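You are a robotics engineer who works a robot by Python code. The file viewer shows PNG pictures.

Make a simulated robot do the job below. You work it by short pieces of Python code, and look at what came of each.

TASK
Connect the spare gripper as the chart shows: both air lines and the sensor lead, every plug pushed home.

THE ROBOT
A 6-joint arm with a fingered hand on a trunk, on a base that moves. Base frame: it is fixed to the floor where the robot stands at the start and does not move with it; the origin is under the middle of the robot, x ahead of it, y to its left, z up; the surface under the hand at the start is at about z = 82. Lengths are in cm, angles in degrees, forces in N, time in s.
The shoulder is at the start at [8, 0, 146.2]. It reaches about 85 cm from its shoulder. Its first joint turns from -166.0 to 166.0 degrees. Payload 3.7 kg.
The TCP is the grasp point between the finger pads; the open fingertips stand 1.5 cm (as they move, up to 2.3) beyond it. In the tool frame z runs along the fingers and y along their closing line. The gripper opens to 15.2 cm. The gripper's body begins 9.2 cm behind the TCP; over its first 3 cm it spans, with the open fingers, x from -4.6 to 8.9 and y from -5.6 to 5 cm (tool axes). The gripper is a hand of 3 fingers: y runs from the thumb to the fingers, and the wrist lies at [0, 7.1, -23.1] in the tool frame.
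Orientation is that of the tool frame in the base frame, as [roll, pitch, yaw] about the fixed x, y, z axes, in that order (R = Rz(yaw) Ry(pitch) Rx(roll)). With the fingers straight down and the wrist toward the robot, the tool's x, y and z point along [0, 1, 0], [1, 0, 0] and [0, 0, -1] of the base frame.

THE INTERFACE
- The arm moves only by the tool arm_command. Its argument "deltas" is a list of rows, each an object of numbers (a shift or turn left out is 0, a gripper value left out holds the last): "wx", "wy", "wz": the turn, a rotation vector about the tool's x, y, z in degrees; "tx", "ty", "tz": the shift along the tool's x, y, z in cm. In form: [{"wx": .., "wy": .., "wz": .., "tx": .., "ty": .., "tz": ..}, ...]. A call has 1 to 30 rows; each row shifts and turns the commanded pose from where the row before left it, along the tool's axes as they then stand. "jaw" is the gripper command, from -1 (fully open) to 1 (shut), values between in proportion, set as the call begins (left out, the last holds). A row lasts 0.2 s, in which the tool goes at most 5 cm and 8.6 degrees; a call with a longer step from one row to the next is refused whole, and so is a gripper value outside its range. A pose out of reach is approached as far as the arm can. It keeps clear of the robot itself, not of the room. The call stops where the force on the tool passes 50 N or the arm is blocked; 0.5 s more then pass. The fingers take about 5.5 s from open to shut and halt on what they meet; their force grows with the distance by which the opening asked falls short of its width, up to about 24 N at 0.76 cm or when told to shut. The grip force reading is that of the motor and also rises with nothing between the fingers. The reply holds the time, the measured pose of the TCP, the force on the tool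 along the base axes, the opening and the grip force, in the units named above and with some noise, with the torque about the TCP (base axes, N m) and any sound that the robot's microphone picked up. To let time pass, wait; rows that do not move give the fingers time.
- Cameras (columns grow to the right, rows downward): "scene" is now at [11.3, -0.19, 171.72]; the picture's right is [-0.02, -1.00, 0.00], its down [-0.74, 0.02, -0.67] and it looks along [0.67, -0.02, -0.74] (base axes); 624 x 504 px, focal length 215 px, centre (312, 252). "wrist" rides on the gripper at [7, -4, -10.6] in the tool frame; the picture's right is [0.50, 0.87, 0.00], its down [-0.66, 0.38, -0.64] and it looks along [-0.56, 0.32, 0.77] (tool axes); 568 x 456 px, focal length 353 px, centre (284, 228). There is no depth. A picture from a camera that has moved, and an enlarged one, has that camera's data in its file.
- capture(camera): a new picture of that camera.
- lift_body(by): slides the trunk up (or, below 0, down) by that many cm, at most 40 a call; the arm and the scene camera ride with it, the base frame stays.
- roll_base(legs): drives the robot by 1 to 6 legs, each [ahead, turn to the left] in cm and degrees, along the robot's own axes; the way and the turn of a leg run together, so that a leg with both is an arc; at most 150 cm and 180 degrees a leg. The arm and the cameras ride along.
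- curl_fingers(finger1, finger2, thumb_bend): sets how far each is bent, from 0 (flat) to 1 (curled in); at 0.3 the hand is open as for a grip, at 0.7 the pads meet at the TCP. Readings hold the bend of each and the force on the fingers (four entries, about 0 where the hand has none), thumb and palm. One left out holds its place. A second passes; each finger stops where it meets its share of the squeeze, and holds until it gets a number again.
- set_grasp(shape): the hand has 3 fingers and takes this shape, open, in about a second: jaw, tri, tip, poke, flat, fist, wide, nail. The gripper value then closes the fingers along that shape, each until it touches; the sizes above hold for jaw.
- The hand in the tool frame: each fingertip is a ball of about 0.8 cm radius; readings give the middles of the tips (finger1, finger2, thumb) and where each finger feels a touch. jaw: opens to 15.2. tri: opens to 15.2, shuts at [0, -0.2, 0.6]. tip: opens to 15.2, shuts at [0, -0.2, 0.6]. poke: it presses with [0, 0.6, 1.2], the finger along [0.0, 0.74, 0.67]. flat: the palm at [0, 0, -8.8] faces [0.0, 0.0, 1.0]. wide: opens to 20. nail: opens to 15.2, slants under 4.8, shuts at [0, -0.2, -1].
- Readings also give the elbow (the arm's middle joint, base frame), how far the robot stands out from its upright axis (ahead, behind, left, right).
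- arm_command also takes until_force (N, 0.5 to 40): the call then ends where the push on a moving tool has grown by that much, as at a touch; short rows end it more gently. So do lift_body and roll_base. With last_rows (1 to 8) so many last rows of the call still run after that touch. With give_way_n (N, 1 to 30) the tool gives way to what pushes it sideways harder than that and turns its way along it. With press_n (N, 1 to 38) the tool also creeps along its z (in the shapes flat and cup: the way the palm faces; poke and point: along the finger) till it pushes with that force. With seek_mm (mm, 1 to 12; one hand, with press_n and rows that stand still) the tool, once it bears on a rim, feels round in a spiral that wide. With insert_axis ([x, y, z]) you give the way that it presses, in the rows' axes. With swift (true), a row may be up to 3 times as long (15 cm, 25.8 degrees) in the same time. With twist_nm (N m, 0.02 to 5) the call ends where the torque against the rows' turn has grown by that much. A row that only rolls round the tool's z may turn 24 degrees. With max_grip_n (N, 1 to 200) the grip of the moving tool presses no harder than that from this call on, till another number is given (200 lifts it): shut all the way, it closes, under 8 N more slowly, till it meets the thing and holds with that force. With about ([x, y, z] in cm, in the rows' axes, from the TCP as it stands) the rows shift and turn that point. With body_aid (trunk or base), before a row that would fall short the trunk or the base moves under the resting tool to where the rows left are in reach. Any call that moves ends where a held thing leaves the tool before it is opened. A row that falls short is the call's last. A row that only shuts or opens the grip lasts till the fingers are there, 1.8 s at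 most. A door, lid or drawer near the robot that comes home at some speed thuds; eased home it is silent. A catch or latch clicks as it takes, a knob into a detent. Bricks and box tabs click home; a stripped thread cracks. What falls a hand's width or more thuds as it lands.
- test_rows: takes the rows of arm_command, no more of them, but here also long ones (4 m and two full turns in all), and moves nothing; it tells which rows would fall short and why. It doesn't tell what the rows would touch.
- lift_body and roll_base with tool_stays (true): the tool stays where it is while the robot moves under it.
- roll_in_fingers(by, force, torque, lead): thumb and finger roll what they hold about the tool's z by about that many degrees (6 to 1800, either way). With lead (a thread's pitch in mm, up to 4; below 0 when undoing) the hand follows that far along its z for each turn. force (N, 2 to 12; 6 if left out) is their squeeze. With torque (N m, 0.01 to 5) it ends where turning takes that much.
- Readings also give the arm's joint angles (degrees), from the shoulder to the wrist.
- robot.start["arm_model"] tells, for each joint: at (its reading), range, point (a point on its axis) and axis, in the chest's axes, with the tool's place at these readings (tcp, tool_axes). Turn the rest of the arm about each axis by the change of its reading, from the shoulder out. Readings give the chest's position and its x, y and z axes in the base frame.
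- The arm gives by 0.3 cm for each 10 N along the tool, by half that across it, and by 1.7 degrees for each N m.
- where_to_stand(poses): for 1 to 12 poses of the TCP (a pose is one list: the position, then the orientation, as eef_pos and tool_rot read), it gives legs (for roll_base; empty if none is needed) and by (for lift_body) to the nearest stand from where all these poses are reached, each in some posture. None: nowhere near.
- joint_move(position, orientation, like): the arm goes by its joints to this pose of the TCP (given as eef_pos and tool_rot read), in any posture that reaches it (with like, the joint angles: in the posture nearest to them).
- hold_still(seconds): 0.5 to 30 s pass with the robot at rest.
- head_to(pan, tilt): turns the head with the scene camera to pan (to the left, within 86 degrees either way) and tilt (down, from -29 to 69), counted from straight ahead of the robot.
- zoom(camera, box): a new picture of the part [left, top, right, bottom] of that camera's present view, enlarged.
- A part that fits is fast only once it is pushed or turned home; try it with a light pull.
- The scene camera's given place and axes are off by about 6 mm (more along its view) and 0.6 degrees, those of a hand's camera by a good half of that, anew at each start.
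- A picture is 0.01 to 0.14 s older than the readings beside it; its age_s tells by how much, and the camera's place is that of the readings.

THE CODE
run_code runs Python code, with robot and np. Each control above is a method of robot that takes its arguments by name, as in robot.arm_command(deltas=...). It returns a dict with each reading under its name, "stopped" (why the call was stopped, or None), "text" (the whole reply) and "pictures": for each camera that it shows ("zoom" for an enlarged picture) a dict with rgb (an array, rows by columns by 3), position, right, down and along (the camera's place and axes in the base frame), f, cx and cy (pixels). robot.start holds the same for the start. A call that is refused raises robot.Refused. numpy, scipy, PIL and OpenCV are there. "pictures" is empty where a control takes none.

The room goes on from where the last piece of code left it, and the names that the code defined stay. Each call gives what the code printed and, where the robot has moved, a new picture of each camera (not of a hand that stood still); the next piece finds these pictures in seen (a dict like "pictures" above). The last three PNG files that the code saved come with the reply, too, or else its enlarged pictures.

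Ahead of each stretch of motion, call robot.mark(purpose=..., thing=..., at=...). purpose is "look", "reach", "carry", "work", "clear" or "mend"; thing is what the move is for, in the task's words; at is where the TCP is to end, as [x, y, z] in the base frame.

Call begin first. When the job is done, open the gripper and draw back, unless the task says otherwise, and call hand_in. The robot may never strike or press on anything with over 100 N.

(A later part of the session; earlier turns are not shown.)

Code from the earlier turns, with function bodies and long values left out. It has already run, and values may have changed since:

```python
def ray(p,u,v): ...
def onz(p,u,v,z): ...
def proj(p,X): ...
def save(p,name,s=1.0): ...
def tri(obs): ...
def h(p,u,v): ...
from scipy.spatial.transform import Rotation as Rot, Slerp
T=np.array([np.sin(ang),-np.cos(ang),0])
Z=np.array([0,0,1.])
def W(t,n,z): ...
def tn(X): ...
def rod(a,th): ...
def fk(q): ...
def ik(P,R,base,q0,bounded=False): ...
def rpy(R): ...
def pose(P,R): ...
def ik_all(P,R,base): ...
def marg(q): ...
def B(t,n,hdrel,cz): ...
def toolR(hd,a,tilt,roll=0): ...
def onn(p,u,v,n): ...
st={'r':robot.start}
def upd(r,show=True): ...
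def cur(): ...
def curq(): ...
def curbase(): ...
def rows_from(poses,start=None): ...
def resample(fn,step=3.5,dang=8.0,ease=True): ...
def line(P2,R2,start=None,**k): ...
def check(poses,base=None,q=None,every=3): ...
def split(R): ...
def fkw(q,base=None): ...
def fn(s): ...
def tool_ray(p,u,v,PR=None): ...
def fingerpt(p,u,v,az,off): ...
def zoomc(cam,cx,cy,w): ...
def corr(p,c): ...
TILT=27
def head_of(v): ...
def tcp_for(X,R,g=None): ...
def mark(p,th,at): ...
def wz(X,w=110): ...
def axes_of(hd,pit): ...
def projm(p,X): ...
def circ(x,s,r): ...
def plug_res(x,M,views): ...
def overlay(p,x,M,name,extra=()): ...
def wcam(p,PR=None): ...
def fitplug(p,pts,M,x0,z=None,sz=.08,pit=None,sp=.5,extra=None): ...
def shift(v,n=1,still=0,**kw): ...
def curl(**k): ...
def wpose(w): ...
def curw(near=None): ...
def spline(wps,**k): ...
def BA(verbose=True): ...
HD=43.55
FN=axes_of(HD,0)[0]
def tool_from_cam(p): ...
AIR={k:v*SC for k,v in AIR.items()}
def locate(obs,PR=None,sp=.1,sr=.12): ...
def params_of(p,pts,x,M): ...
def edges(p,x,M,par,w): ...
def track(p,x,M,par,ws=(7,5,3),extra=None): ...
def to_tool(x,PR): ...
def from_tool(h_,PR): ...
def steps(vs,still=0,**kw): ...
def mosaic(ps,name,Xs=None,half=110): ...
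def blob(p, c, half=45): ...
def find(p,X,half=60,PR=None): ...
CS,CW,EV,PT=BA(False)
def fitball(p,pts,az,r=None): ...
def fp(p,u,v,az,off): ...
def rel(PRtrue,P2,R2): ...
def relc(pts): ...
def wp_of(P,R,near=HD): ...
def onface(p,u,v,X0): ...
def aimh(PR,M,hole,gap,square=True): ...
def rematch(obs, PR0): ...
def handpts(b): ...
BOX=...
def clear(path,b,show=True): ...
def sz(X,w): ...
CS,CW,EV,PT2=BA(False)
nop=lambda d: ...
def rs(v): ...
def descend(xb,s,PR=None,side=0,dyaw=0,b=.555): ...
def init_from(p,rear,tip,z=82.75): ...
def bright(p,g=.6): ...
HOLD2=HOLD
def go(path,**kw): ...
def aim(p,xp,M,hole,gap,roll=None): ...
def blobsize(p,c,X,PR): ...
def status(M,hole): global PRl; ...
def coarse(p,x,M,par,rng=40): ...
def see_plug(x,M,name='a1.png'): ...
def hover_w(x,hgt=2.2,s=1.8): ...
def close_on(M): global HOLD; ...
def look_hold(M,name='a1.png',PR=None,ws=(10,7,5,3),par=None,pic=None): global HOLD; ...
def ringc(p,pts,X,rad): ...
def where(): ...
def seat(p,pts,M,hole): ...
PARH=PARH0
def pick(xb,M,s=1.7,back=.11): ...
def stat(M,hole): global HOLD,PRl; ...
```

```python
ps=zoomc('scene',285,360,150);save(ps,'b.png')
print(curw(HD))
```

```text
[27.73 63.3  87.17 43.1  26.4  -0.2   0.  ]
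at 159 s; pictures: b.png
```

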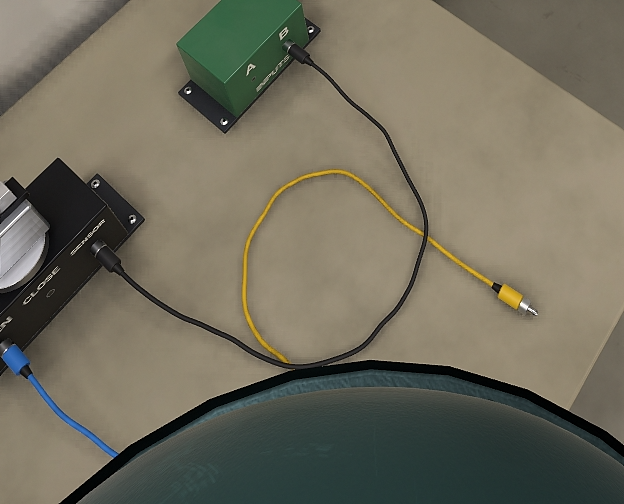

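```python
P,R=cur()
for b in (.7,.675,.665,.655,.645): print(b,end=' ');clear([(P-.18*FN,R)],b)
print(BOX);print(handpts(.7).round(2));print(handpts(.665).round(2)[:4])
pc=corr(ps,CS)
pts=[(493,286),(455,260),(425,235),(395,213),(362,183),(338,172),(305,177),(278,192),(252,232),(244,290),(250,328),(270,350),(288,361)]
X=np.array([tn(onz(pc,u,v,82.35)) for u,v in pts]);print(X.round(1),np.linalg.norm(np.diff(X,axis=0),axis=1).sum())
print('y2 rear,tip',tn(onz(pc,493,286,82.75)),tn(onz(pc,537,315,82.75)))
print('black',[tn(onz(pc,u,v,82.5)).round(1)[:2].tolist() for u,v in [(190,320),(240,345),(295,366),(355,350),(400,300),(427,235),(400,160)]])
print('blue',[tn(onz(pc,u,v,82.5)).round(1)[:2].tolist() for u,v in [(70,420),(115,455)]])
```

```text
0.7 clearance,row,box,point (0.05, 0, 0, 1)
0.675 clearance,row,box,point (-0.05, 0, 0, 1)
0.665 clearance,row,box,point (-0.08, 0, 0, 1)
0.655 clearance,row,box,point (-0.12, 0, 0, 1)
0.645 clearance,row,box,point (-0.16, 0, 0, 1)
[((14.9, 64.6, 82), (35.4, 72, 90.8)), ((16, 65.2, 90), (34.4, 71, 94.5)), ((48.9, 64.6, 82), (63.7, 72, 90.8)), ((53, 65, 90), (59.6, 71, 92)), ((53, 66.4, 90), (59.6, 70.5, 100)), ((54, 67.6, 100), (58.6, 69, 110)), ((77.8, 64.6, 82), (88.6, 72, 90.8)), ((7, 78.5, 82), (51, 81, 123))]
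[[  1.13   0.65   0.6    0.95]
 [  2.94   1.7   -1.3    1.05]
 [  4.33   2.5   -4.6    1.2 ]
 [  3.46   2.    -8.9    1.3 ]
 [ -1.13   0.65   0.6    0.95]
 [ -2.94   1.7   -1.3    1.05]
 [ -4.33   2.5   -4.6    1.2 ]
 [ -3.46   2.    -8.9    1.3 ]
 [  0.    -2.8   -4.5    1.1 ]
 [  0.     3.    -4.1    0.95]
 [  0.    -4.    -8.9    1.3 ]
 [  7.4   -4.3  -11.     1.6 ]
 [  4.8    0.    -9.2    0.  ]
 [  4.8    0.   -14.     0.  ]
 [  4.17   2.53  -9.2    0.  ]
 [  4.17   2.53 -14.     0.  ]
 [  2.43   4.4   -9.2    0.  ]
 [  2.43   4.4  -14.     0.  ]
 [  0.05   5.1   -9.2    0.  ]
 [  0.05   5.1  -14.     0.  ]
 [ -2.34   4.45  -9.2    0.  ]
 [ -2.34   4.45 -14.     0.  ]
 [ -4.11   2.63  -9.2    0.  ]
 [ -4.11   2.63 -14.     0.  ]
 [ -4.8    0.11  -9.2    0.  ]
 [ -4.8    0.11 -14.     0.  ]
 [ -4.22  -2.44  -9.2    0.  ]
 [ -4.22  -2.44 -14.     0.  ]
 [ -2.52  -4.34  -9.2    0.  ]
 [ -2.52  -4.34 -14.     0.  ]
 [ -0.16  -5.1   -9.2    0.  ]
 [ -0.16  -5.1  -14.     0.  ]
 [  2.25  -4.51  -9.2    0.  ]
 [  2.25  -4.51 -14.     0.  ]
 [  4.06  -2.72  -9.2    0.  ]
 [  4.06  -2.72 -14.     0.  ]
 [  4.8   -0.22  -9.2    0.  ]
 [  4.8   -0.22 -14.     0.  ]
 [  0.     7.1  -23.1    5.2 ]]
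[[ 1.57  0.91  0.6   0.95]
 [ 3.19  1.84 -1.3   1.05]
 [ 4.44  2.57 -4.6   1.2 ]
 [ 3.46  2.   -8.9   1.3 ]]
[[81.  35.3 82.4]
 [80.7 39.3 82.3]
 [80.7 42.9 82.4]
 [80.5 46.3 82.4]
 [80.7 50.6 82.4]
 [80.1 53.2 82.4]
 [77.8 55.4 82.4]
 [75.1 56.5 82.4]
 [71.  55.9 82.4]
 [67.  53.  82.4]
 [65.2 50.4 82.4]
 [65.  47.8 82.4]
 [65.4 46.  82.4]] 40.80615973339862
y2 rear,tip [80.9  35.27 82.75] [81.35 30.86 82.75]
black [[62.4, 55.0], [63.7, 50.1], [65.5, 45.2], [69.5, 41.9], [74.9, 41.3], [80.8, 42.7], [84.7, 49.0]]
blue [[51.3, 57.4], [52.0, 52.6]]
at 159 s; pictures: none, as the robot has not moved
```

```python
xy1=np.r_[W(65.3,33.5,82.75),-135,0]
c=curw(HD)
wps=[(c[0],c[1]-1.3,c[2]+.15,HD),(c[0]+.2,c[1]-2.6,c[2]+1.9,HD),(33,56,92,25),(48,51,92,-45),(60,41,91,-110),(65.2,33,89,-133)]
path=spline(wps,step=3,dang=8);print(len(path));check(path,every=2);clear(path,.67)
```

```text
26
0 [27.73 61.29 87.08] [-92.  24.  62.   9. -95.  41.] 0.0
2 [29.78 57.64 90.75] [ -94.   16.   82.   10. -106.   51.] 0.0
4 [33.58 55.05 91.7 ] [ -93.   10.   93.   12. -108.   67.] 0.0
6 [36.99 53.82 91.7 ] [ -91.    6.   98.   13. -106.   81.] 0.0
8 [40.22 53.04 91.7 ] [ -87.    4.  101.   13. -104.   93.] 0.0
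10 [43.36 52.32 91.7 ] [ -83.    2.  103.   13. -102.  104.] 0.0
12 [46.45 51.38 91.7 ] [ -78.   -1.  106.   12. -100.  114.] 0.0
14 [49.45 49.96 91.67] [-73.  -3. 108.  11. -98. 124.] 0.0
16 [52.3  48.15 91.53] [-67.  -6. 111.  10. -96. 133.] 0.0
18 [55.13 45.96 91.29] [-60.  -9. 114.   8. -94. 141.] 0.0
20 [58.07 43.26 90.95] [-51. -13. 117.   7. -92. 147.] 0.0
22 [61.39 39.54 90.33] [-38. -18. 119.   7. -90. 149.] 0.0
24 [64.5  34.81 89.07] [-21. -23. 119.   8. -86. 144.] 0.0
25 [65.16 33.58 88.7 ] [-16. -24. 119.   8. -85. 142.] 0.0
min margin 6.7470590562650585
clearance,row,box,point (1.22, 0, 0, 5)
at 159 s; pictures: none, as the robot has not moved
```

```python
b0=curbase();b1=(b0[0],b0[1],15,b0[3])
for nm,w,q0 in [('y1',(65.3,31.8,83.1,-135),[-16,-24,119,8,-85,142]),('y2',(81.1,33.5,83.1,-131),[10,10,80,8,-70,120]),('CL',(56.3,62.5,87.1,HD),[-50,10,80,0,-100,0]),('V1',(18.2,63.5,87.1,HD),[-100,30,50,10,-90,50])]:
    for b in (b0,b1,(b0[0],b0[1],b0[2],b0[3]-6)):
        q,e=ik(*wpose(np.r_[w,TILT,0,0]),b,np.array(q0,float)+[b[2]-b0[2],0,0,0,0,0]);print(nm,b[2:],q.round(0),round(e,2))
full=path+line(*wpose(np.r_[65.3,31.8,83.1,-135,TILT,0,0]))[-1:]
```

```text
y1 (-7.3, 146.15) [-12. -24. 106.   9. -72. 138.] 0.0
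y1 (15, 146.15) [ 22. -23. 106.  11. -75. 126.] 0.0
y1 (-7.3, 140.15) [-12. -25. 120.   8. -85. 140.] 0.0
y2 (-7.3, 146.15) [ 11.  -2.  88.  12. -81. 111.] 0.0
y2 (15, 146.15) [ 39.   0.  86.  13. -82. 106.] 0.0
y2 (-7.3, 140.15) [ 11.  -3. 102.  12. -94. 114.] 0.0
CL (-7.3, 146.15) [ -50.    5.   88.   -0. -106.   -1.] 0.0
CL (15, 146.15) [ -23.    2.   92.   -1. -107.   -5.] 0.0
CL (-7.3, 140.15) [ -50.    6.  101.   -0. -119.   -1.] 0.0
V1 (-7.3, 146.15) [-99.  49.  13.  10. -70.  43.] 0.93
V1 (15, 146.15) [-76.  37.  37.  10. -83.  46.] 0.0
V1 (-7.3, 140.15) [-99.  41.  43.  10. -93.  48.] 0.0
at 159 s; pictures: none, as the robot has not moved
```

```python
mark('clear','blue air line plug in VALVE 3',W(27.9,60.1,88.8))
r=curl(finger1=.67,finger2=.67);print(r['finger forces'],r['touch'])
assert max(r['finger forces'][:2])<2.5
c=curw(HD)
wps=[(c[0],c[1]-1.3,c[2]+.1,HD),(c[0]+.2,c[1]-2.6,c[2]+1.9,HD)]
path=spline(wps,step=.9,dang=8);r=go(path,until_force=4)
assert not r['stopped']
V3pic=wcam(wz(PT['V3']-1.8*FN,130));save(bright(V3pic,.7),'b.png')
```

```text
t 160.1 stop None tn [27.71 62.34 87.07] rot [153.7, 0.2, 133.3] F [ 0.83 -2.17  4.4 ] q [-91.0, 27.0, 0.0, 56.0, 8.6, -93.7, 40.1]
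   bend [0.67, 0.66, 1.0] ff [3.4, 4.6, 0.1, 0.0, 0.0, 0.0] tips [[1.22, 0.75, 0.56], [-1.27, 0.79, 0.72], [-0.09, 2.94, -3.95]] w 3.72
    [[0.57, 0.59, 0.77], [-0.71, 0.63, 0.78], None] 3.5
[3.4, 4.6, 0.1, 0.0, 0.0, 0.0] [[0.57, 0.59, 0.77], [-0.71, 0.63, 0.78], None]
Traceback (most recent call last):
  File "code100", line 3, in <module>
    assert max(r['finger forces'][:2])<2.5
           ^^^^^^^^^^^^^^^^^^^^^^^^^^^^^^^
AssertionError
at 160 s; pictures: scene, wrist
```

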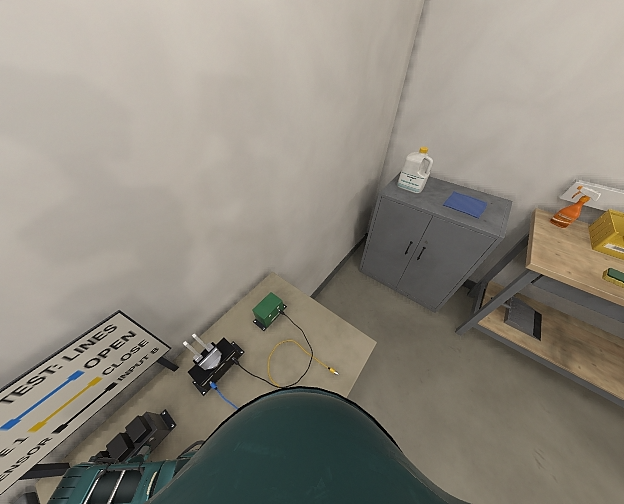

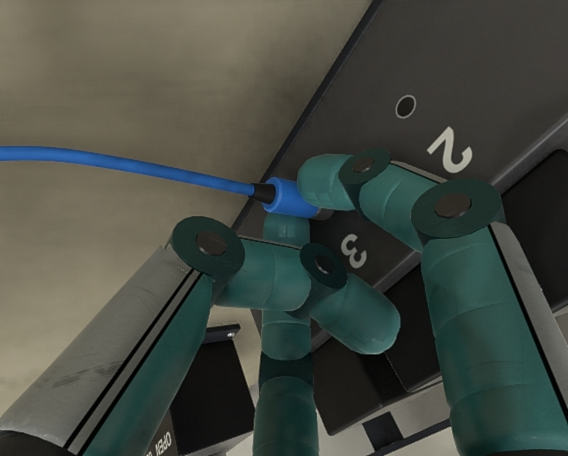

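```python
r=steps([-.25*FN+.2*Z])
r=curl(finger1=.64,finger2=.64);print(r['finger forces'],r['touch'])
assert max(r['finger forces'][:2])<2.5
c=curw(HD)
wps=[(c[0],c[1]-1.0,c[2]+.7,HD),(c[0]+.2,c[1]-2.2,c[2]+2.2,HD)]
path=spline(wps,step=.9,dang=8);r=go(path,until_force=4)
assert not r['stopped']
V3pic=wcam(wz(PT['V3']-1.8*FN,130));save(bright(V3pic,.7),'b.png')
```

```text
t 160.9 stop None tn [27.56 62.23 86.92] rot [153.7, 0.2, 133.3] F [0.9  0.66 0.4 ] q [-91.2, 26.5, 0.0, 57.0, 8.7, -94.1, 40.4]
   bend [0.66, 0.66, 1.0] ff [0.4, 1.1, 0.0, 0.0, 0.0, 0.0] tips [[1.31, 0.81, 0.59], [-1.29, 0.83, 0.58], [0.0, 2.92, -4.12]] w 3.8
    ['touch: [-, [-0.69, 0.72, 0.91], -]', 'stops so far: 1'] 
t 162.1 stop None tn [27.65 62.2  87.04] rot [153.7, 0.2, 133.3] F [-0.37  0.49  0.  ] q [-91.2, 26.6, 0.0, 56.9, 8.7, -94.1, 40.4]
   bend [0.64, 0.64, 0.99] ff [0.1, 0.0, 0.0, 0.1, 0.1, 0.0] tips [[1.69, 1.04, 0.67], [-1.7, 1.08, 0.58], [0.04, 2.93, -3.92]] w 3.76
    None 0.2
Traceback (most recent call last):
  File "code101", line 2, in <module>
    r=curl(finger1=.64,finger2=.64);print(r['finger forces'],r['touch'])
                                                             ~^^^^^^^^^
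KeyError: 'touch'
at 162 s; pictures: scene, wrist
```

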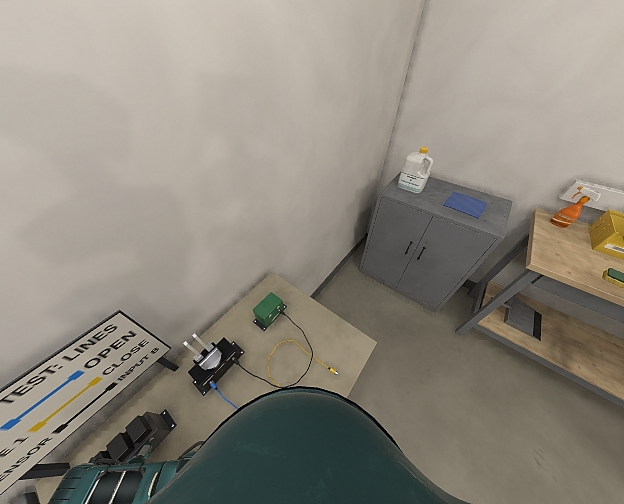

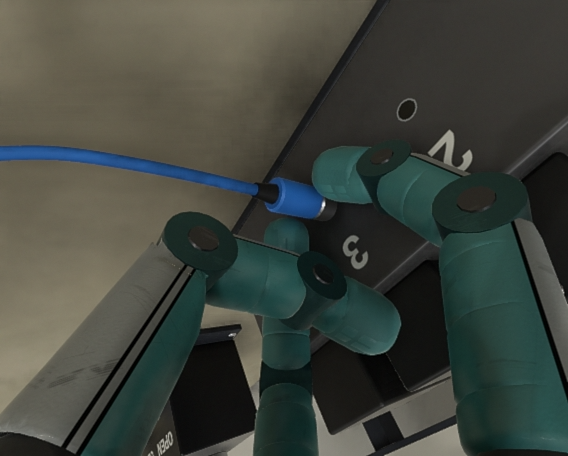

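```python
V3pic=wcam(wz(PT['V3']-1.8*FN,110));save(bright(V3pic,.6),'b.png')
c=curw(HD)
wps=[(c[0],c[1]-.8,c[2]+.9,HD),(c[0]+.2,c[1]-2.3,c[2]+2.6,HD),(33,56,92,25),(48,51,92,-45),(60,41,91,-110),(65.2,33,88.5,-133)]
path=spline(wps,step=2.6,dang=8);print(len(path));clear(path,.64)
mark('reach','yellow air line plug',path[-1][0])
r=go(path+[path[-1]])
```

```text
26
clearance,row,box,point (1.06, 0, 0, 5)
NOT RUN would fall short: row 25, 26 (row 25: the arm would meet the robot's body; short by 1.6 cm and 3.0 degrees; no clear posture reaches the last pose from here; it does with the base -10.0 cm ahead and 0.0 to the left; it does with the tool turned by [-14.0, 0.0, 5.0] degrees about the base axes; with body_aid the robot looks for a place from which the rows are in reach)
fingertips at the last pose, as now bent (base frame): [[69.6, -26.2, 88.2], [67.2, -23.9, 88.2], [68.7, -24.8, 93.1]]
Traceback (most recent call last):
  File "code102", line 6, in <module>
    r=go(path+[path[-1]])
  File "code60", line 4, in go
    if r is None: raise RuntimeError('not run')
                  ^^^^^^^^^^^^^^^^^^^^^^^^^^^^^
RuntimeError: not run
at 162 s; pictures: scene, wrist, b.png
```

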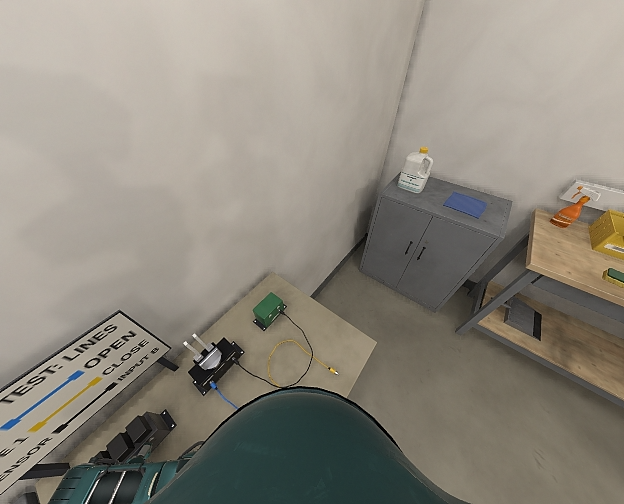

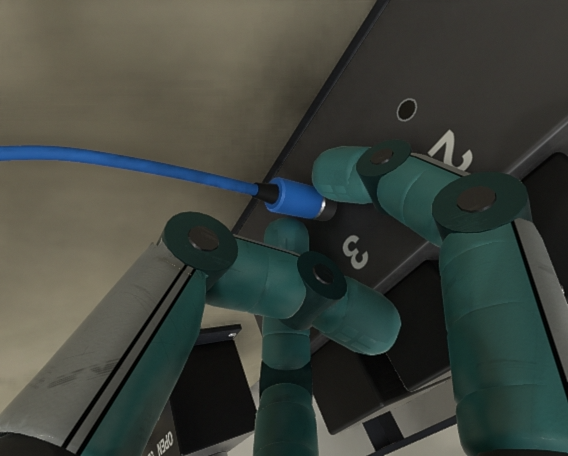

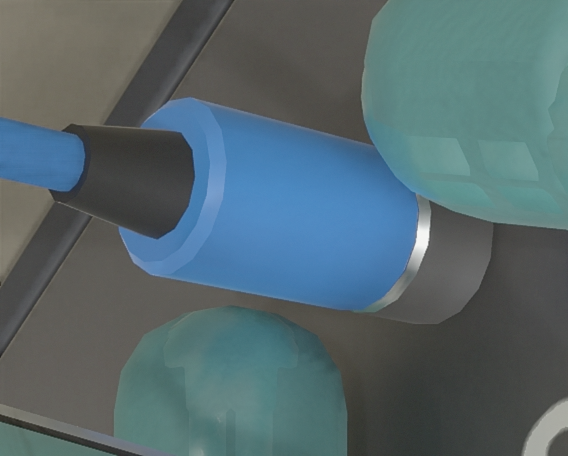

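```python
c=curw(HD)
wps=[(c[0],c[1]-.8,c[2]+.9,HD),(c[0]+.2,c[1]-2.3,c[2]+2.6,HD),(33,56,92,25),(48,51,92,-45),(61.5,39,90.5,-118)]
path=spline(wps,step=2.6,dang=8);print(len(path));clear(path,.64)
mark('reach','yellow air line plug',W(65.3,32.4,82.8))
r=go(path+[path[-1]])
print(tn(np.r_[curbase()[:2],0]))
```

```text
24
clearance,row,box,point (1.03, 0, 0, 5)
t 167.4 stop None tn [61.43 39.53 90.38] rot [152.8, 0.1, -28.1] F [0.28 0.01 0.2 ] q [-38.5, -17.9, 0.0, 118.5, 6.6, -89.7, 149.9]
   bend [0.64, 0.64, 1.0] ff [0.1, 0.1, 0.0, 0.0, 0.1, 0.1] tips [[1.69, 1.04, 0.67], [-1.7, 1.08, 0.58], [0.04, 2.93, -3.92]] w 3.76
    ['stops so far: 1']
[49.8  19.73  0.  ]
at 167 s; pictures: scene, wrist
```

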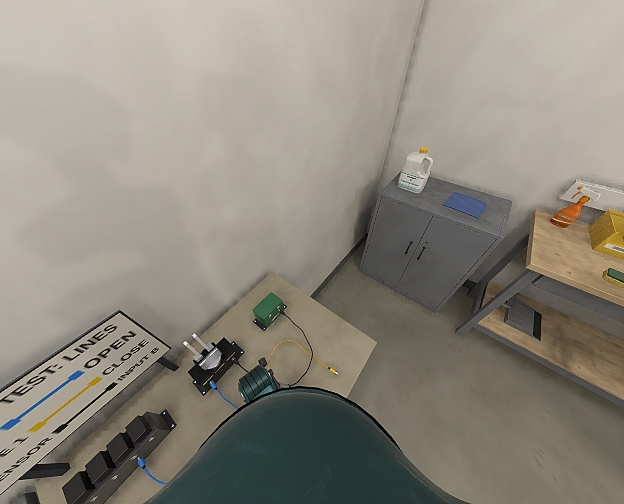

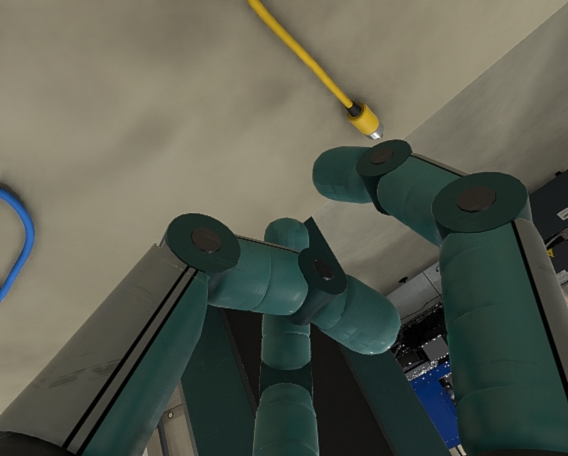

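```python
p=wcam(zoomc('wrist',365,120,100));save(p,'b.png')
pw=wcam(seen['wrist']);a=onz(pw,350,104,82.75);b=onz(pw,380,138,82.75);print(tn(a),tn(b),head_of(b-a))
xy1=np.r_[a,head_of(b-a),0]
xy1=see_plug(xy1,AIR)
b0=curbase()
def after(b,d,a):
    h=np.radians(b[2]+a/2);return (b[0]+d*np.cos(h),b[1]+d*np.sin(h),b[2]+a,b[3])
for d,a in [(-6,25),(-5,15),(-6,20)]:
  b=after(b0,d,a);print(d,a,tn(np.r_[b[:2],0]))
  for nm,w,q0 in [('now',curw(-118)[:4],curq()),('y1',hover_w(xy1,0),[-16,-24,119,8,-85,142]),('y2',(81.1,33.5,83.1,-131),[10,10,80,8,-70,120]),('CL',(56.3,62.5,87.1,HD),[-50,10,80,0,-100,0]),('V1',(18.2,64.5,87.1,HD),[-100,30,50,10,-90,50])]:
        q,e=ik(*wpose(np.r_[w,TILT,0,0]),b,np.array(q0,float)+[b[2]-b0[2],0,0,0,0,0]);print('  ',nm,q.round(0),round(e,2))
```

```text
[65.5  32.91 82.75] [65.62 28.31 82.75] -135.0536391054636
plug rear [65.45 33.04 82.85] hd,pitch [-133.3     0.57] n 29 cost 6.8 tip [65.7  28.57 82.9 ]
-6 25 [46.08 15.02  0.  ]
   now [  1. -10. 112.   9. -93. 136.] 0.0
   y1 [ 23. -14.  99.  10. -77. 126.] 0.0
   y2 [ 37.  10.  73.  12. -78. 110.] 0.0
   CL [ -15.   11.   80.   -2. -104.  -11.] 0.0
   V1 [-66.  44.  22.   9. -76.  37.] 0.0
-5 15 [46.37 16.09  0.  ]
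   now [-12. -12. 114.   9. -92. 139.] 0.0
   y1 [ 11. -16. 101.  10. -76. 128.] 0.0
   y2 [ 26.   7.  77.  12. -79. 111.] 0.0
   CL [ -27.   10.   82.   -2. -105.   -9.] 0.0
   V1 [-77.  48.  13.   9. -71.  38.] 0.31
-6 20 [45.88 15.19  0.  ]
   now [ -5. -10. 112.   9. -93. 137.] 0.0
   y1 [ 17. -14. 100.  10. -77. 127.] 0.0
   y2 [ 31.  10.  74.  12. -78. 110.] 0.0
   CL [ -21.   11.   80.   -2. -104.  -10.] 0.0
   V1 [-71.  48.  13.   9. -72.  37.] 0.12
at 167 s; pictures: b.png, a1.png
```

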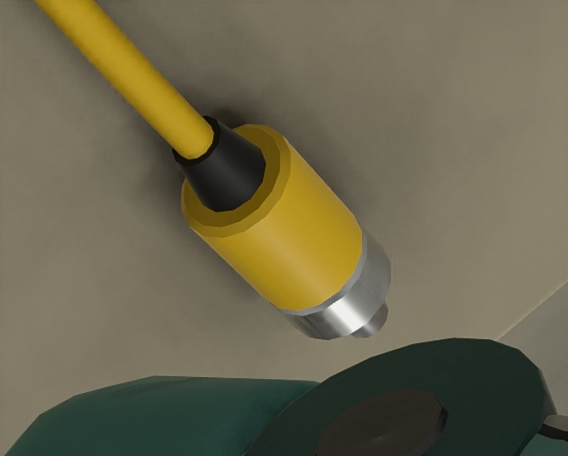

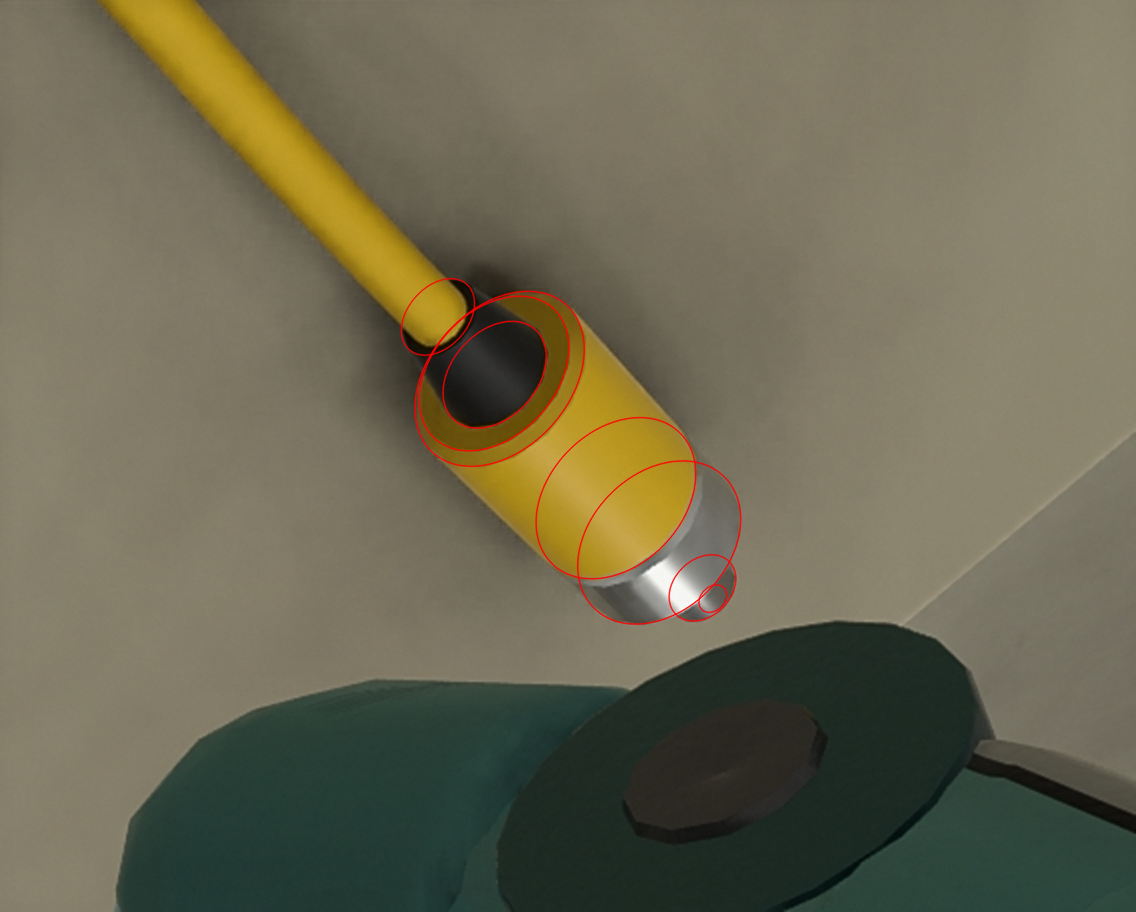

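```python
for d,a in [(-5,32),(-5,40),(-4,35)]:
  b=after(b0,d,a);print(d,a,tn(np.r_[b[:2],0]))
  for nm,w,q0 in [('y1',hover_w(xy1,0),[-16,-24,119,8,-85,142]),('y1 up',hover_w(xy1,6),[-16,-24,119,8,-85,142]),('y2',(81.1,33.5,83.1,-131),[10,10,80,8,-70,120]),('CL',(56.3,62.5,87.1,HD),[-50,10,80,0,-100,0]),('V1',(18.2,64.5,87.1,HD),[-100,30,50,10,-90,50])]:
        q,e=ik(*wpose(np.r_[w,TILT,0,0]),b,np.array(q0,float)+[b[2]-b0[2],0,0,0,0,0]);print('  ',nm,q.round(0),round(e,2))
def pose6(w):
    P,R=wpose(np.r_[w,TILT,0,0]);return list(map(float,P))+list(map(float,Rot.from_matrix(R).as_euler('xyz',degrees=True)))
print(robot.where_to_stand(poses=[pose6(hover_w(xy1,0)),pose6(hover_w(xy1,6)),pose6((81.1,33.5,83.1,-131)),pose6((56.3,62.5,87.1,HD)),pose6((18.2,64.5,87.1,HD))])['text'])
```

```text
-5 32 [46.94 15.62  0.  ]
   y1 [ 32. -15. 100.  11. -77. 124.] 0.0
   y1 up [ 32. -16. 114.  11. -90. 127.] 0.0
   y2 [ 45.   9.  74.  12. -79. 108.] 0.0
   CL [  -8.    9.   83.   -3. -105.  -12.] 0.0
   V1 [-59.  40.  32.   9. -82.  39.] 0.0
-5 40 [47.24 15.44  0.  ]
   y1 [ 42. -14.  99.  11. -78. 123.] 0.0
   y1 up [ 42. -15. 113.  11. -91. 125.] 0.0
   y2 [ 54.  11.  72.  12. -79. 108.] 0.0
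   CL [   2.    9.   83.   -3. -105.  -13.] 0.0
   V1 [-51.  37.  37.   8. -84.  38.] 0.0
-4 35 [47.6  16.39  0.  ]
   y1 [ 37. -16. 101.  11. -78. 123.] 0.0
   y1 up [ 37. -17. 115.  11. -90. 125.] 0.0
   y2 [ 50.   8.  75.  12. -80. 107.] 0.0
   CL [  -5.    8.   85.   -3. -105.  -11.] 0.0
   V1 [-57.  37.  36.   9. -84.  40.] 0.0
legs: [[0.0, -45.0], [-10.61, 0.0], [0.0, 60.0]]
by: 0.0
at 167 s; pictures: scene, wrist
```

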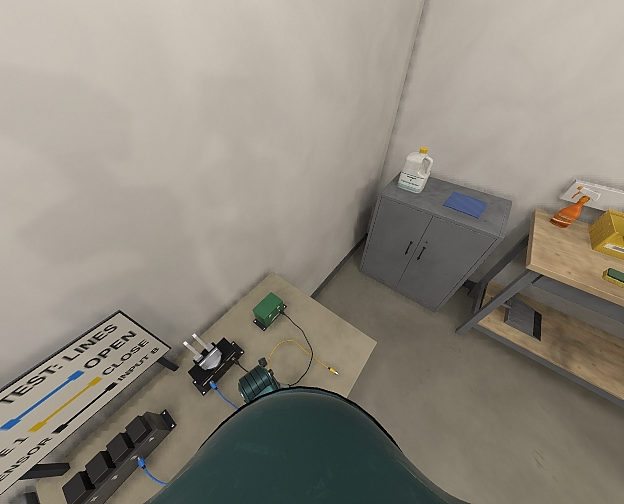

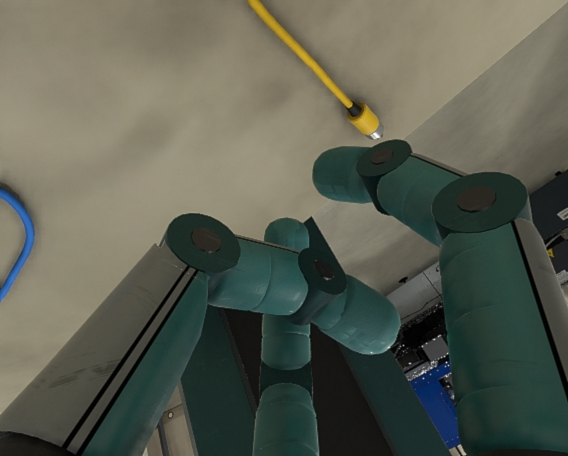

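```python
mark('reach','yellow air line plug',W(65.5,31.9,82.8))
r=upd(robot.roll_base(legs=[[-5,35]],tool_stays=True));print(r['text'])
xy1=see_plug(xy1,AIR)
```

```text
t 173.3 stop None tn [61.24 39.75 90.3 ] rot [153.0, 0.0, -27.5] F [ 0.29 -0.28  0.9 ] q [12.4, -11.5, 0.0, 113.3, 9.4, -92.9, 134.5]
   bend [0.64, 0.64, 0.99] ff [0.1, 0.1, 0.1, 0.0, 0.0, 0.0] tips [[1.69, 1.04, 0.67], [-1.7, 1.08, 0.58], [0.04, 2.93, -3.92]] w 3.76
time: 173.3
eef_pos: [70.99, -17.06, 90.3]
tool_rot: [153.0, 0.0, -27.5]
wrist_force: [0.0, -0.4, 0.9]
moment: [0.03, 0.01, -0.03]
width: 3.76
gripper_force: 0.0
shape: fingers
bend: [0.64, 0.64, 0.99]
finger forces: [0.1, 0.1, 0.1, 0.0, 0.0, 0.0]
fingertips: [[1.69, 1.04, 0.67], [-1.7, 1.08, 0.58], [0.04, 2.93, -3.92]]
joint angles: [12.4, -11.5, 0.0, 113.3, 9.4, -92.9, 134.5]
elbow: [47.55, -20.35, 112.12]
trunk travel left (down, up): [-82.3, 1.7]
robot x, y, heading: [43.76, -23.34, 28.2]
stands out: [41.1, 26.8, 30.4, 30.4]
chest position: [43.81, -23.46, 146.26]
chest axes: [[0.8817, 0.4718, 0.0001], [-0.4718, 0.8817, 0.0], [-0.0001, -0.0001, 1.0]]
head pan, tilt: [-1.4, 47.7]
stops so far: 1
plug rear [65.37 33.02 82.82] hd,pitch [-133.37    0.49] n 29 cost 6.8 tip [65.62 28.55 82.86]
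at 173 s; pictures: scene, wrist, a1.png
```

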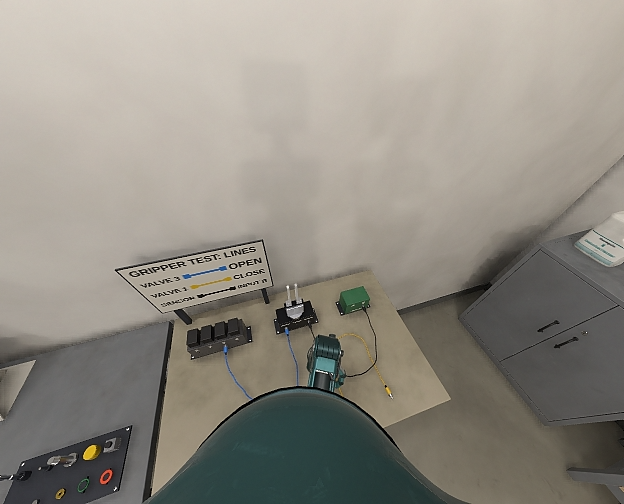

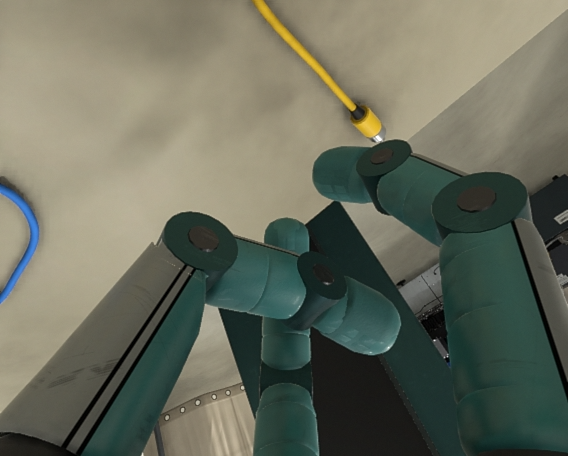

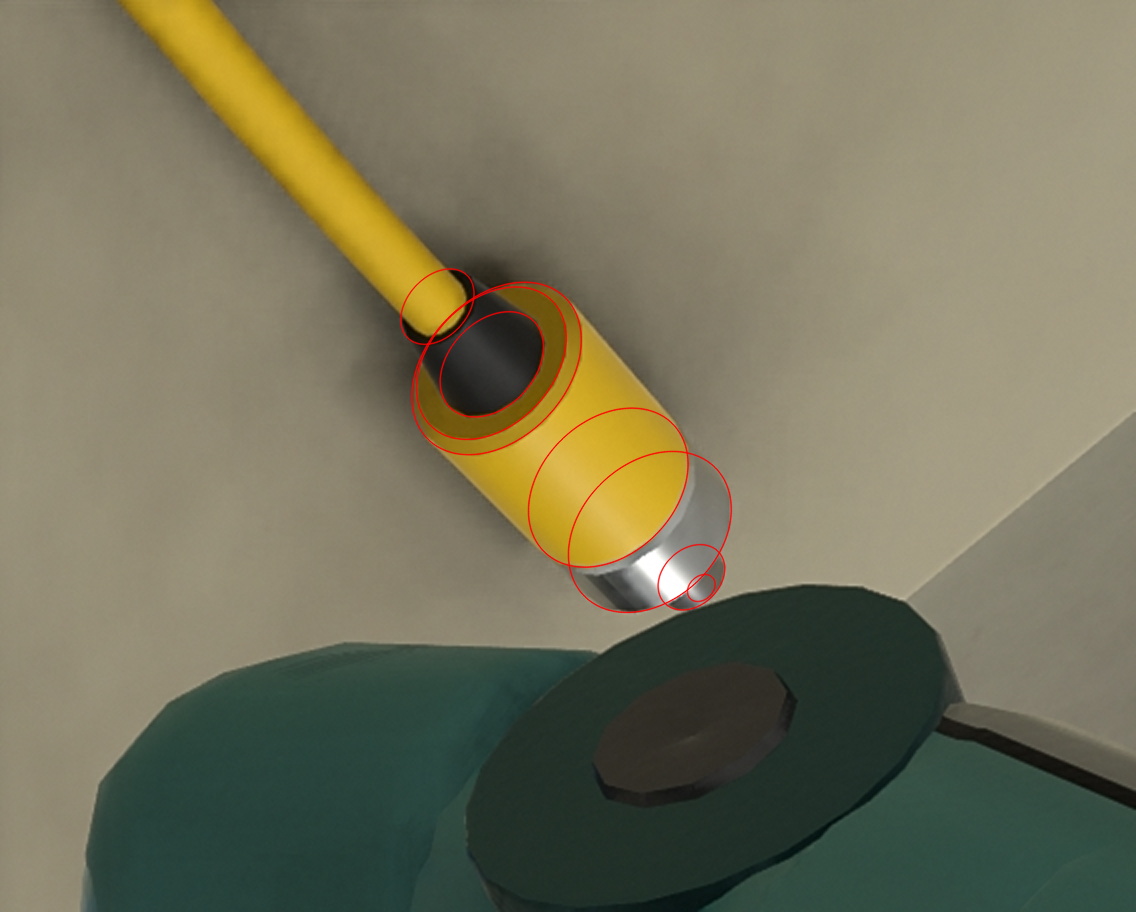

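```python
r=curl(finger1=.555,finger2=.555)
h=hover_w(xy1)
path=spline([(h[0]-.6,h[1]+1.2,h[2]+2,h[3]+2),h],step=2.2);clear(path,.555)
r=go(path+[path[-1]]);xy1=see_plug(xy1,AIR)
```

```text
t 174.2 stop None tn [61.24 39.75 90.3 ] rot [153.0, 0.1, -27.5] F [ 0.57  0.01 -0.8 ] q [12.4, -11.5, 0.0, 113.4, 9.4, -92.9, 134.5]
   bend [0.55, 0.55, 1.0] ff [0.0, 0.0, 0.0, 0.1, 0.0, 0.0] tips [[3.19, 1.84, 0.59], [-3.12, 1.84, 0.66], [0.04, 2.93, -3.92]] w 4.16
    None 0.1
clearance,row,box,point (15.44, 0, 2, 11)
t 176.1 stop None tn [65.5  31.72 84.95] rot [152.9, -0.2, -43.4] F [ 0.43 -0.13  0.  ] q [36.4, -15.7, 0.0, 105.4, 10.6, -82.1, 124.4]
   bend [0.55, 0.55, 0.99] ff [0.0, 0.1, 0.0, 0.0, 0.1, 0.0] tips [[3.19, 1.84, 0.59], [-3.12, 1.84, 0.66], [0.04, 2.93, -3.92]] w 4.18
    ['stops so far: 1']
plug rear [65.56 32.96 82.77] hd,pitch [-133.44    0.34] n 29 cost 5.0 tip [65.8  28.49 82.79]
at 176 s; pictures: scene, wrist, a1.png
```

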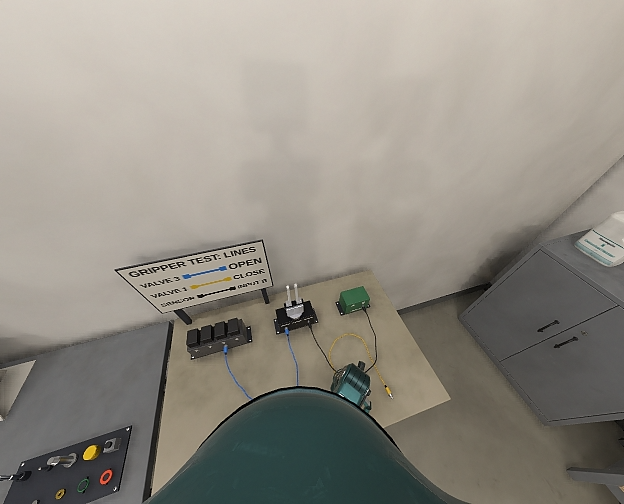

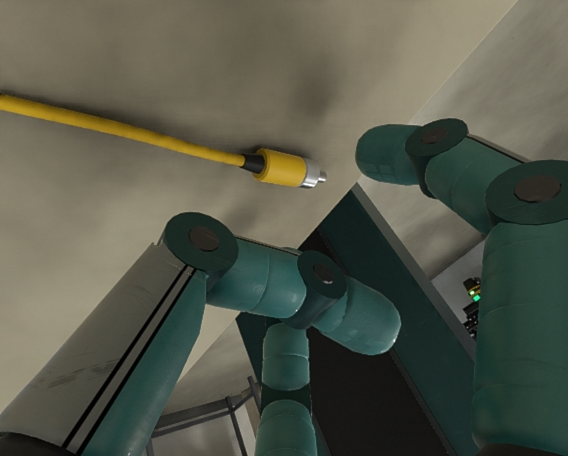

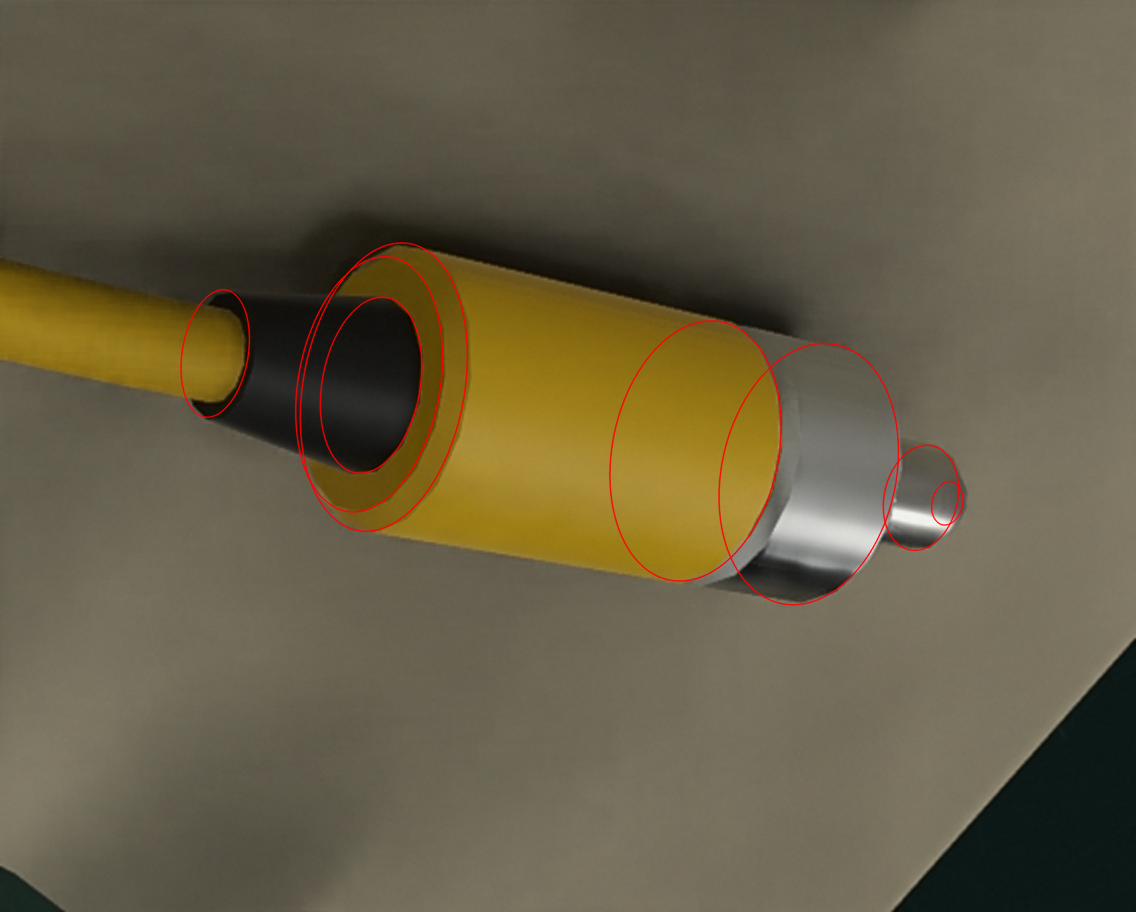

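```python
p,x=pick(xy1,AIR,s=1.65)
```

```text
clearance,row,box,point (21.94, 12, 2, 31)
t 179.6 stop None tn [65.68 31.94 82.78] rot [153.1, 0.3, -43.5] F [ 0.28  0.29 -0.3 ] q [36.6, -14.4, 0.0, 99.4, 11.1, -78.0, 123.4]
   bend [0.55, 0.55, 0.99] ff [0.0, 0.0, 0.1, 0.0, 0.0, 0.0] tips [[3.24, 1.89, 0.56], [-3.21, 1.76, 0.54], [0.04, 2.93, -3.92]] w 4.18
    ['a touch in row 12; it went on from row 13', 'stops so far: 1']
plug rear [65.56 32.89 82.74] hd,pitch [-133.31    0.52] n 30 cost 6.0 tip [65.81 28.42 82.78]
off-centre -0.058 height 0.34
t 180.0 stop None tn [65.68 31.95 82.79] rot [153.1, 0.3, -43.5] F [-0.58  0.55  0.7 ] q [36.6, -14.4, 0.0, 99.4, 11.1, -78.0, 123.4]
   bend [0.55, 0.55, 1.0] ff [0.0, 0.1, 0.0, 0.0, 0.0, 0.0] tips [[3.19, 1.86, 0.64], [-3.14, 1.87, 0.49], [0.04, 2.93, -3.92]] w 4.19
    ['stops so far: 1'] 
t 181.3 stop None tn [65.65 31.94 82.82] rot [153.0, 0.4, -43.6] F [-0.07 -0.07  1.1 ] q [36.6, -14.4, 0.0, 99.5, 11.1, -78.1, 123.4]
   bend [0.74, 0.65, 1.0] ff [8.5, 8.9, 0.0, 0.1, 0.1, 0.0] tips [[0.59, 0.26, -0.54], [-1.84, 1.01, 0.26], [0.04, 2.93, -3.92]] w 2.87
    [[-0.13, 0.48, 0.33], [-1.36, 0.8, 0.24], None] 8.1
plug rear [65.42 33.04 82.83] hd,pitch [-133.43    3.7 ] n 19 cost 5.7 tip [65.66 28.58 83.12]
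hold [-0.18 -0.99 -0.51] [0.003, 0.918, 0.396]
  s,lat,up [ 1.68  0.04 -0.19]
  s,lat,up [ 1.94 -1.19  0.02]
  s,lat,up [1.14 0.76 0.52]
  s,lat,up [ 2.14 -1.67  0.08]
at 181 s; pictures: scene, wrist, a1.png
```

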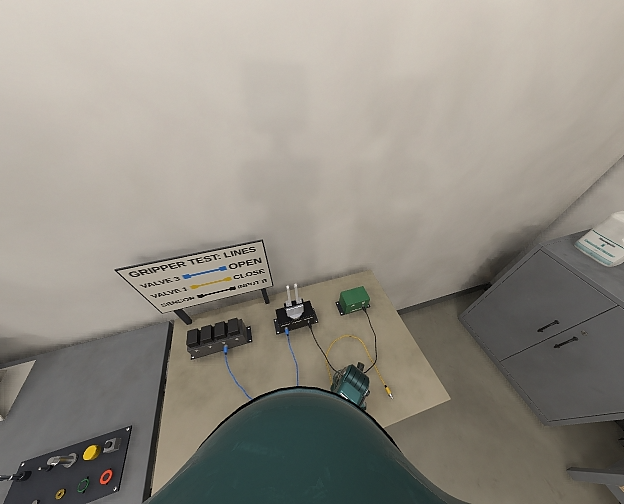

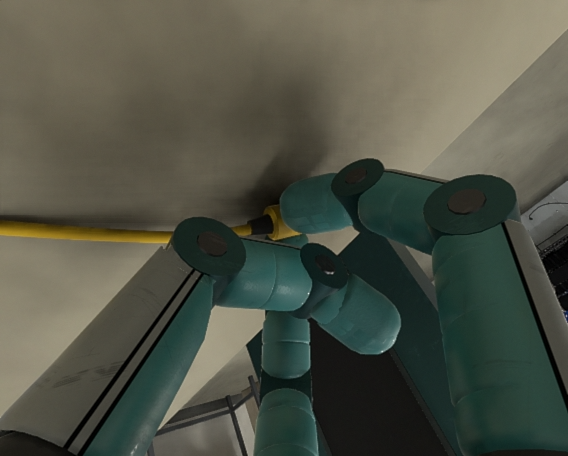

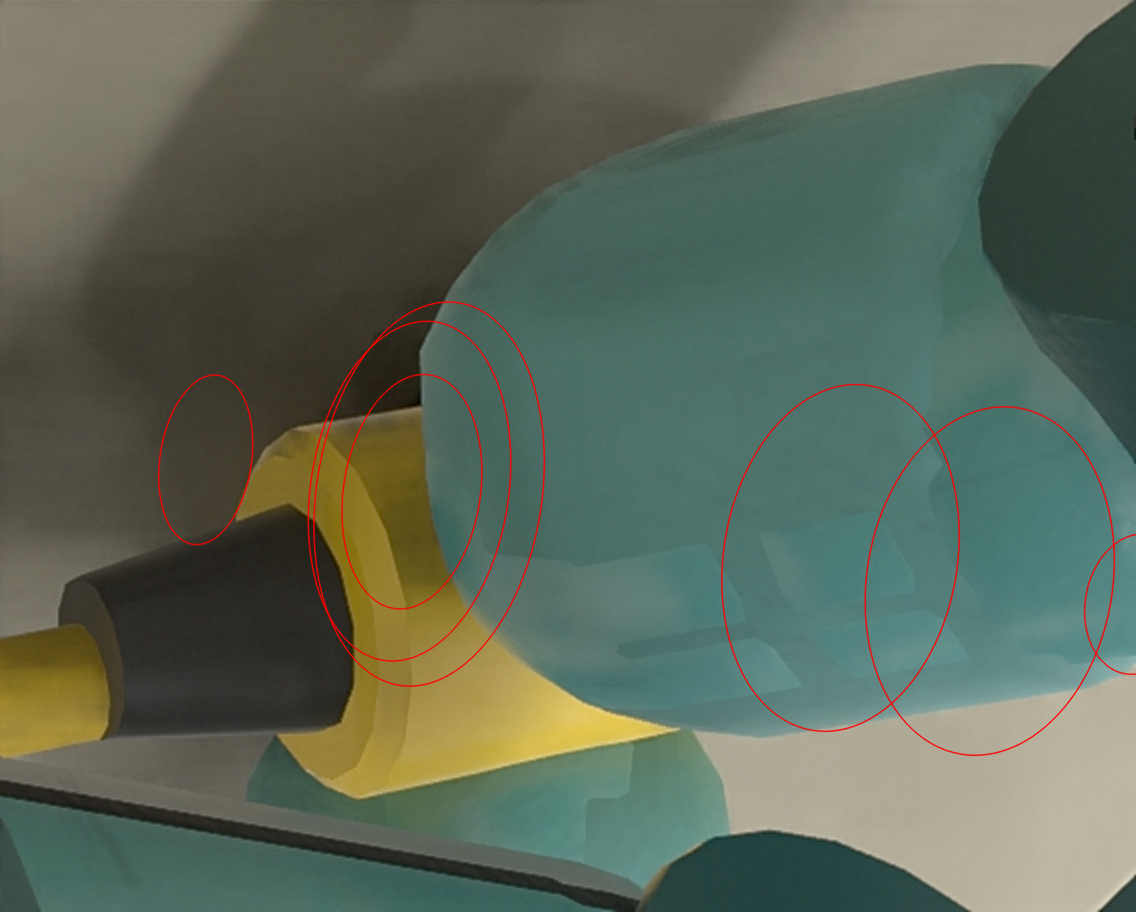

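```python
mark('mend','yellow air line plug',cur()[0])
r=curl(finger1=.70,finger2=1.0)
pic=zoomc('wrist',294,208,104);p=wcam(pic);HOLD=to_tool(coarse(p,from_tool(HOLD2,cur()),AIR,PARH,45),cur())
p,x=look_hold(AIR,pic=pic);relc(r['fingertips'][:2])
```

```text
t 182.4 stop None tn [65.58 32.02 83.2 ] rot [153.2, 0.2, -43.5] F [-2.22  1.   11.5 ] q [36.4, -14.5, 0.0, 100.4, 11.1, -78.7, 123.7]
   bend [0.75, 0.71, 1.0] ff [10.2, 5.4, 0.0, 0.1, 0.1, 0.1] tips [[0.55, 0.42, -0.75], [-0.93, 0.49, -0.09], [0.04, 2.77, -4.11]] w 2.8
    [[0.25, -0.01, -0.02], [-0.5, 0.12, 0.22], None] 8.1
plug rear [65.82 33.79 83.38] hd,pitch [-135.9    -3.23] n 15 cost 5.9 tip [65.87 29.32 83.13]
hold [ 0.33 -1.49 -0.95] [-0.042, 0.865, 0.5]
  s,lat,up [1.74 0.29 0.78]
  s,lat,up [ 2.19 -1.17  0.24]
at 182 s; pictures: scene, wrist, a1.png
```

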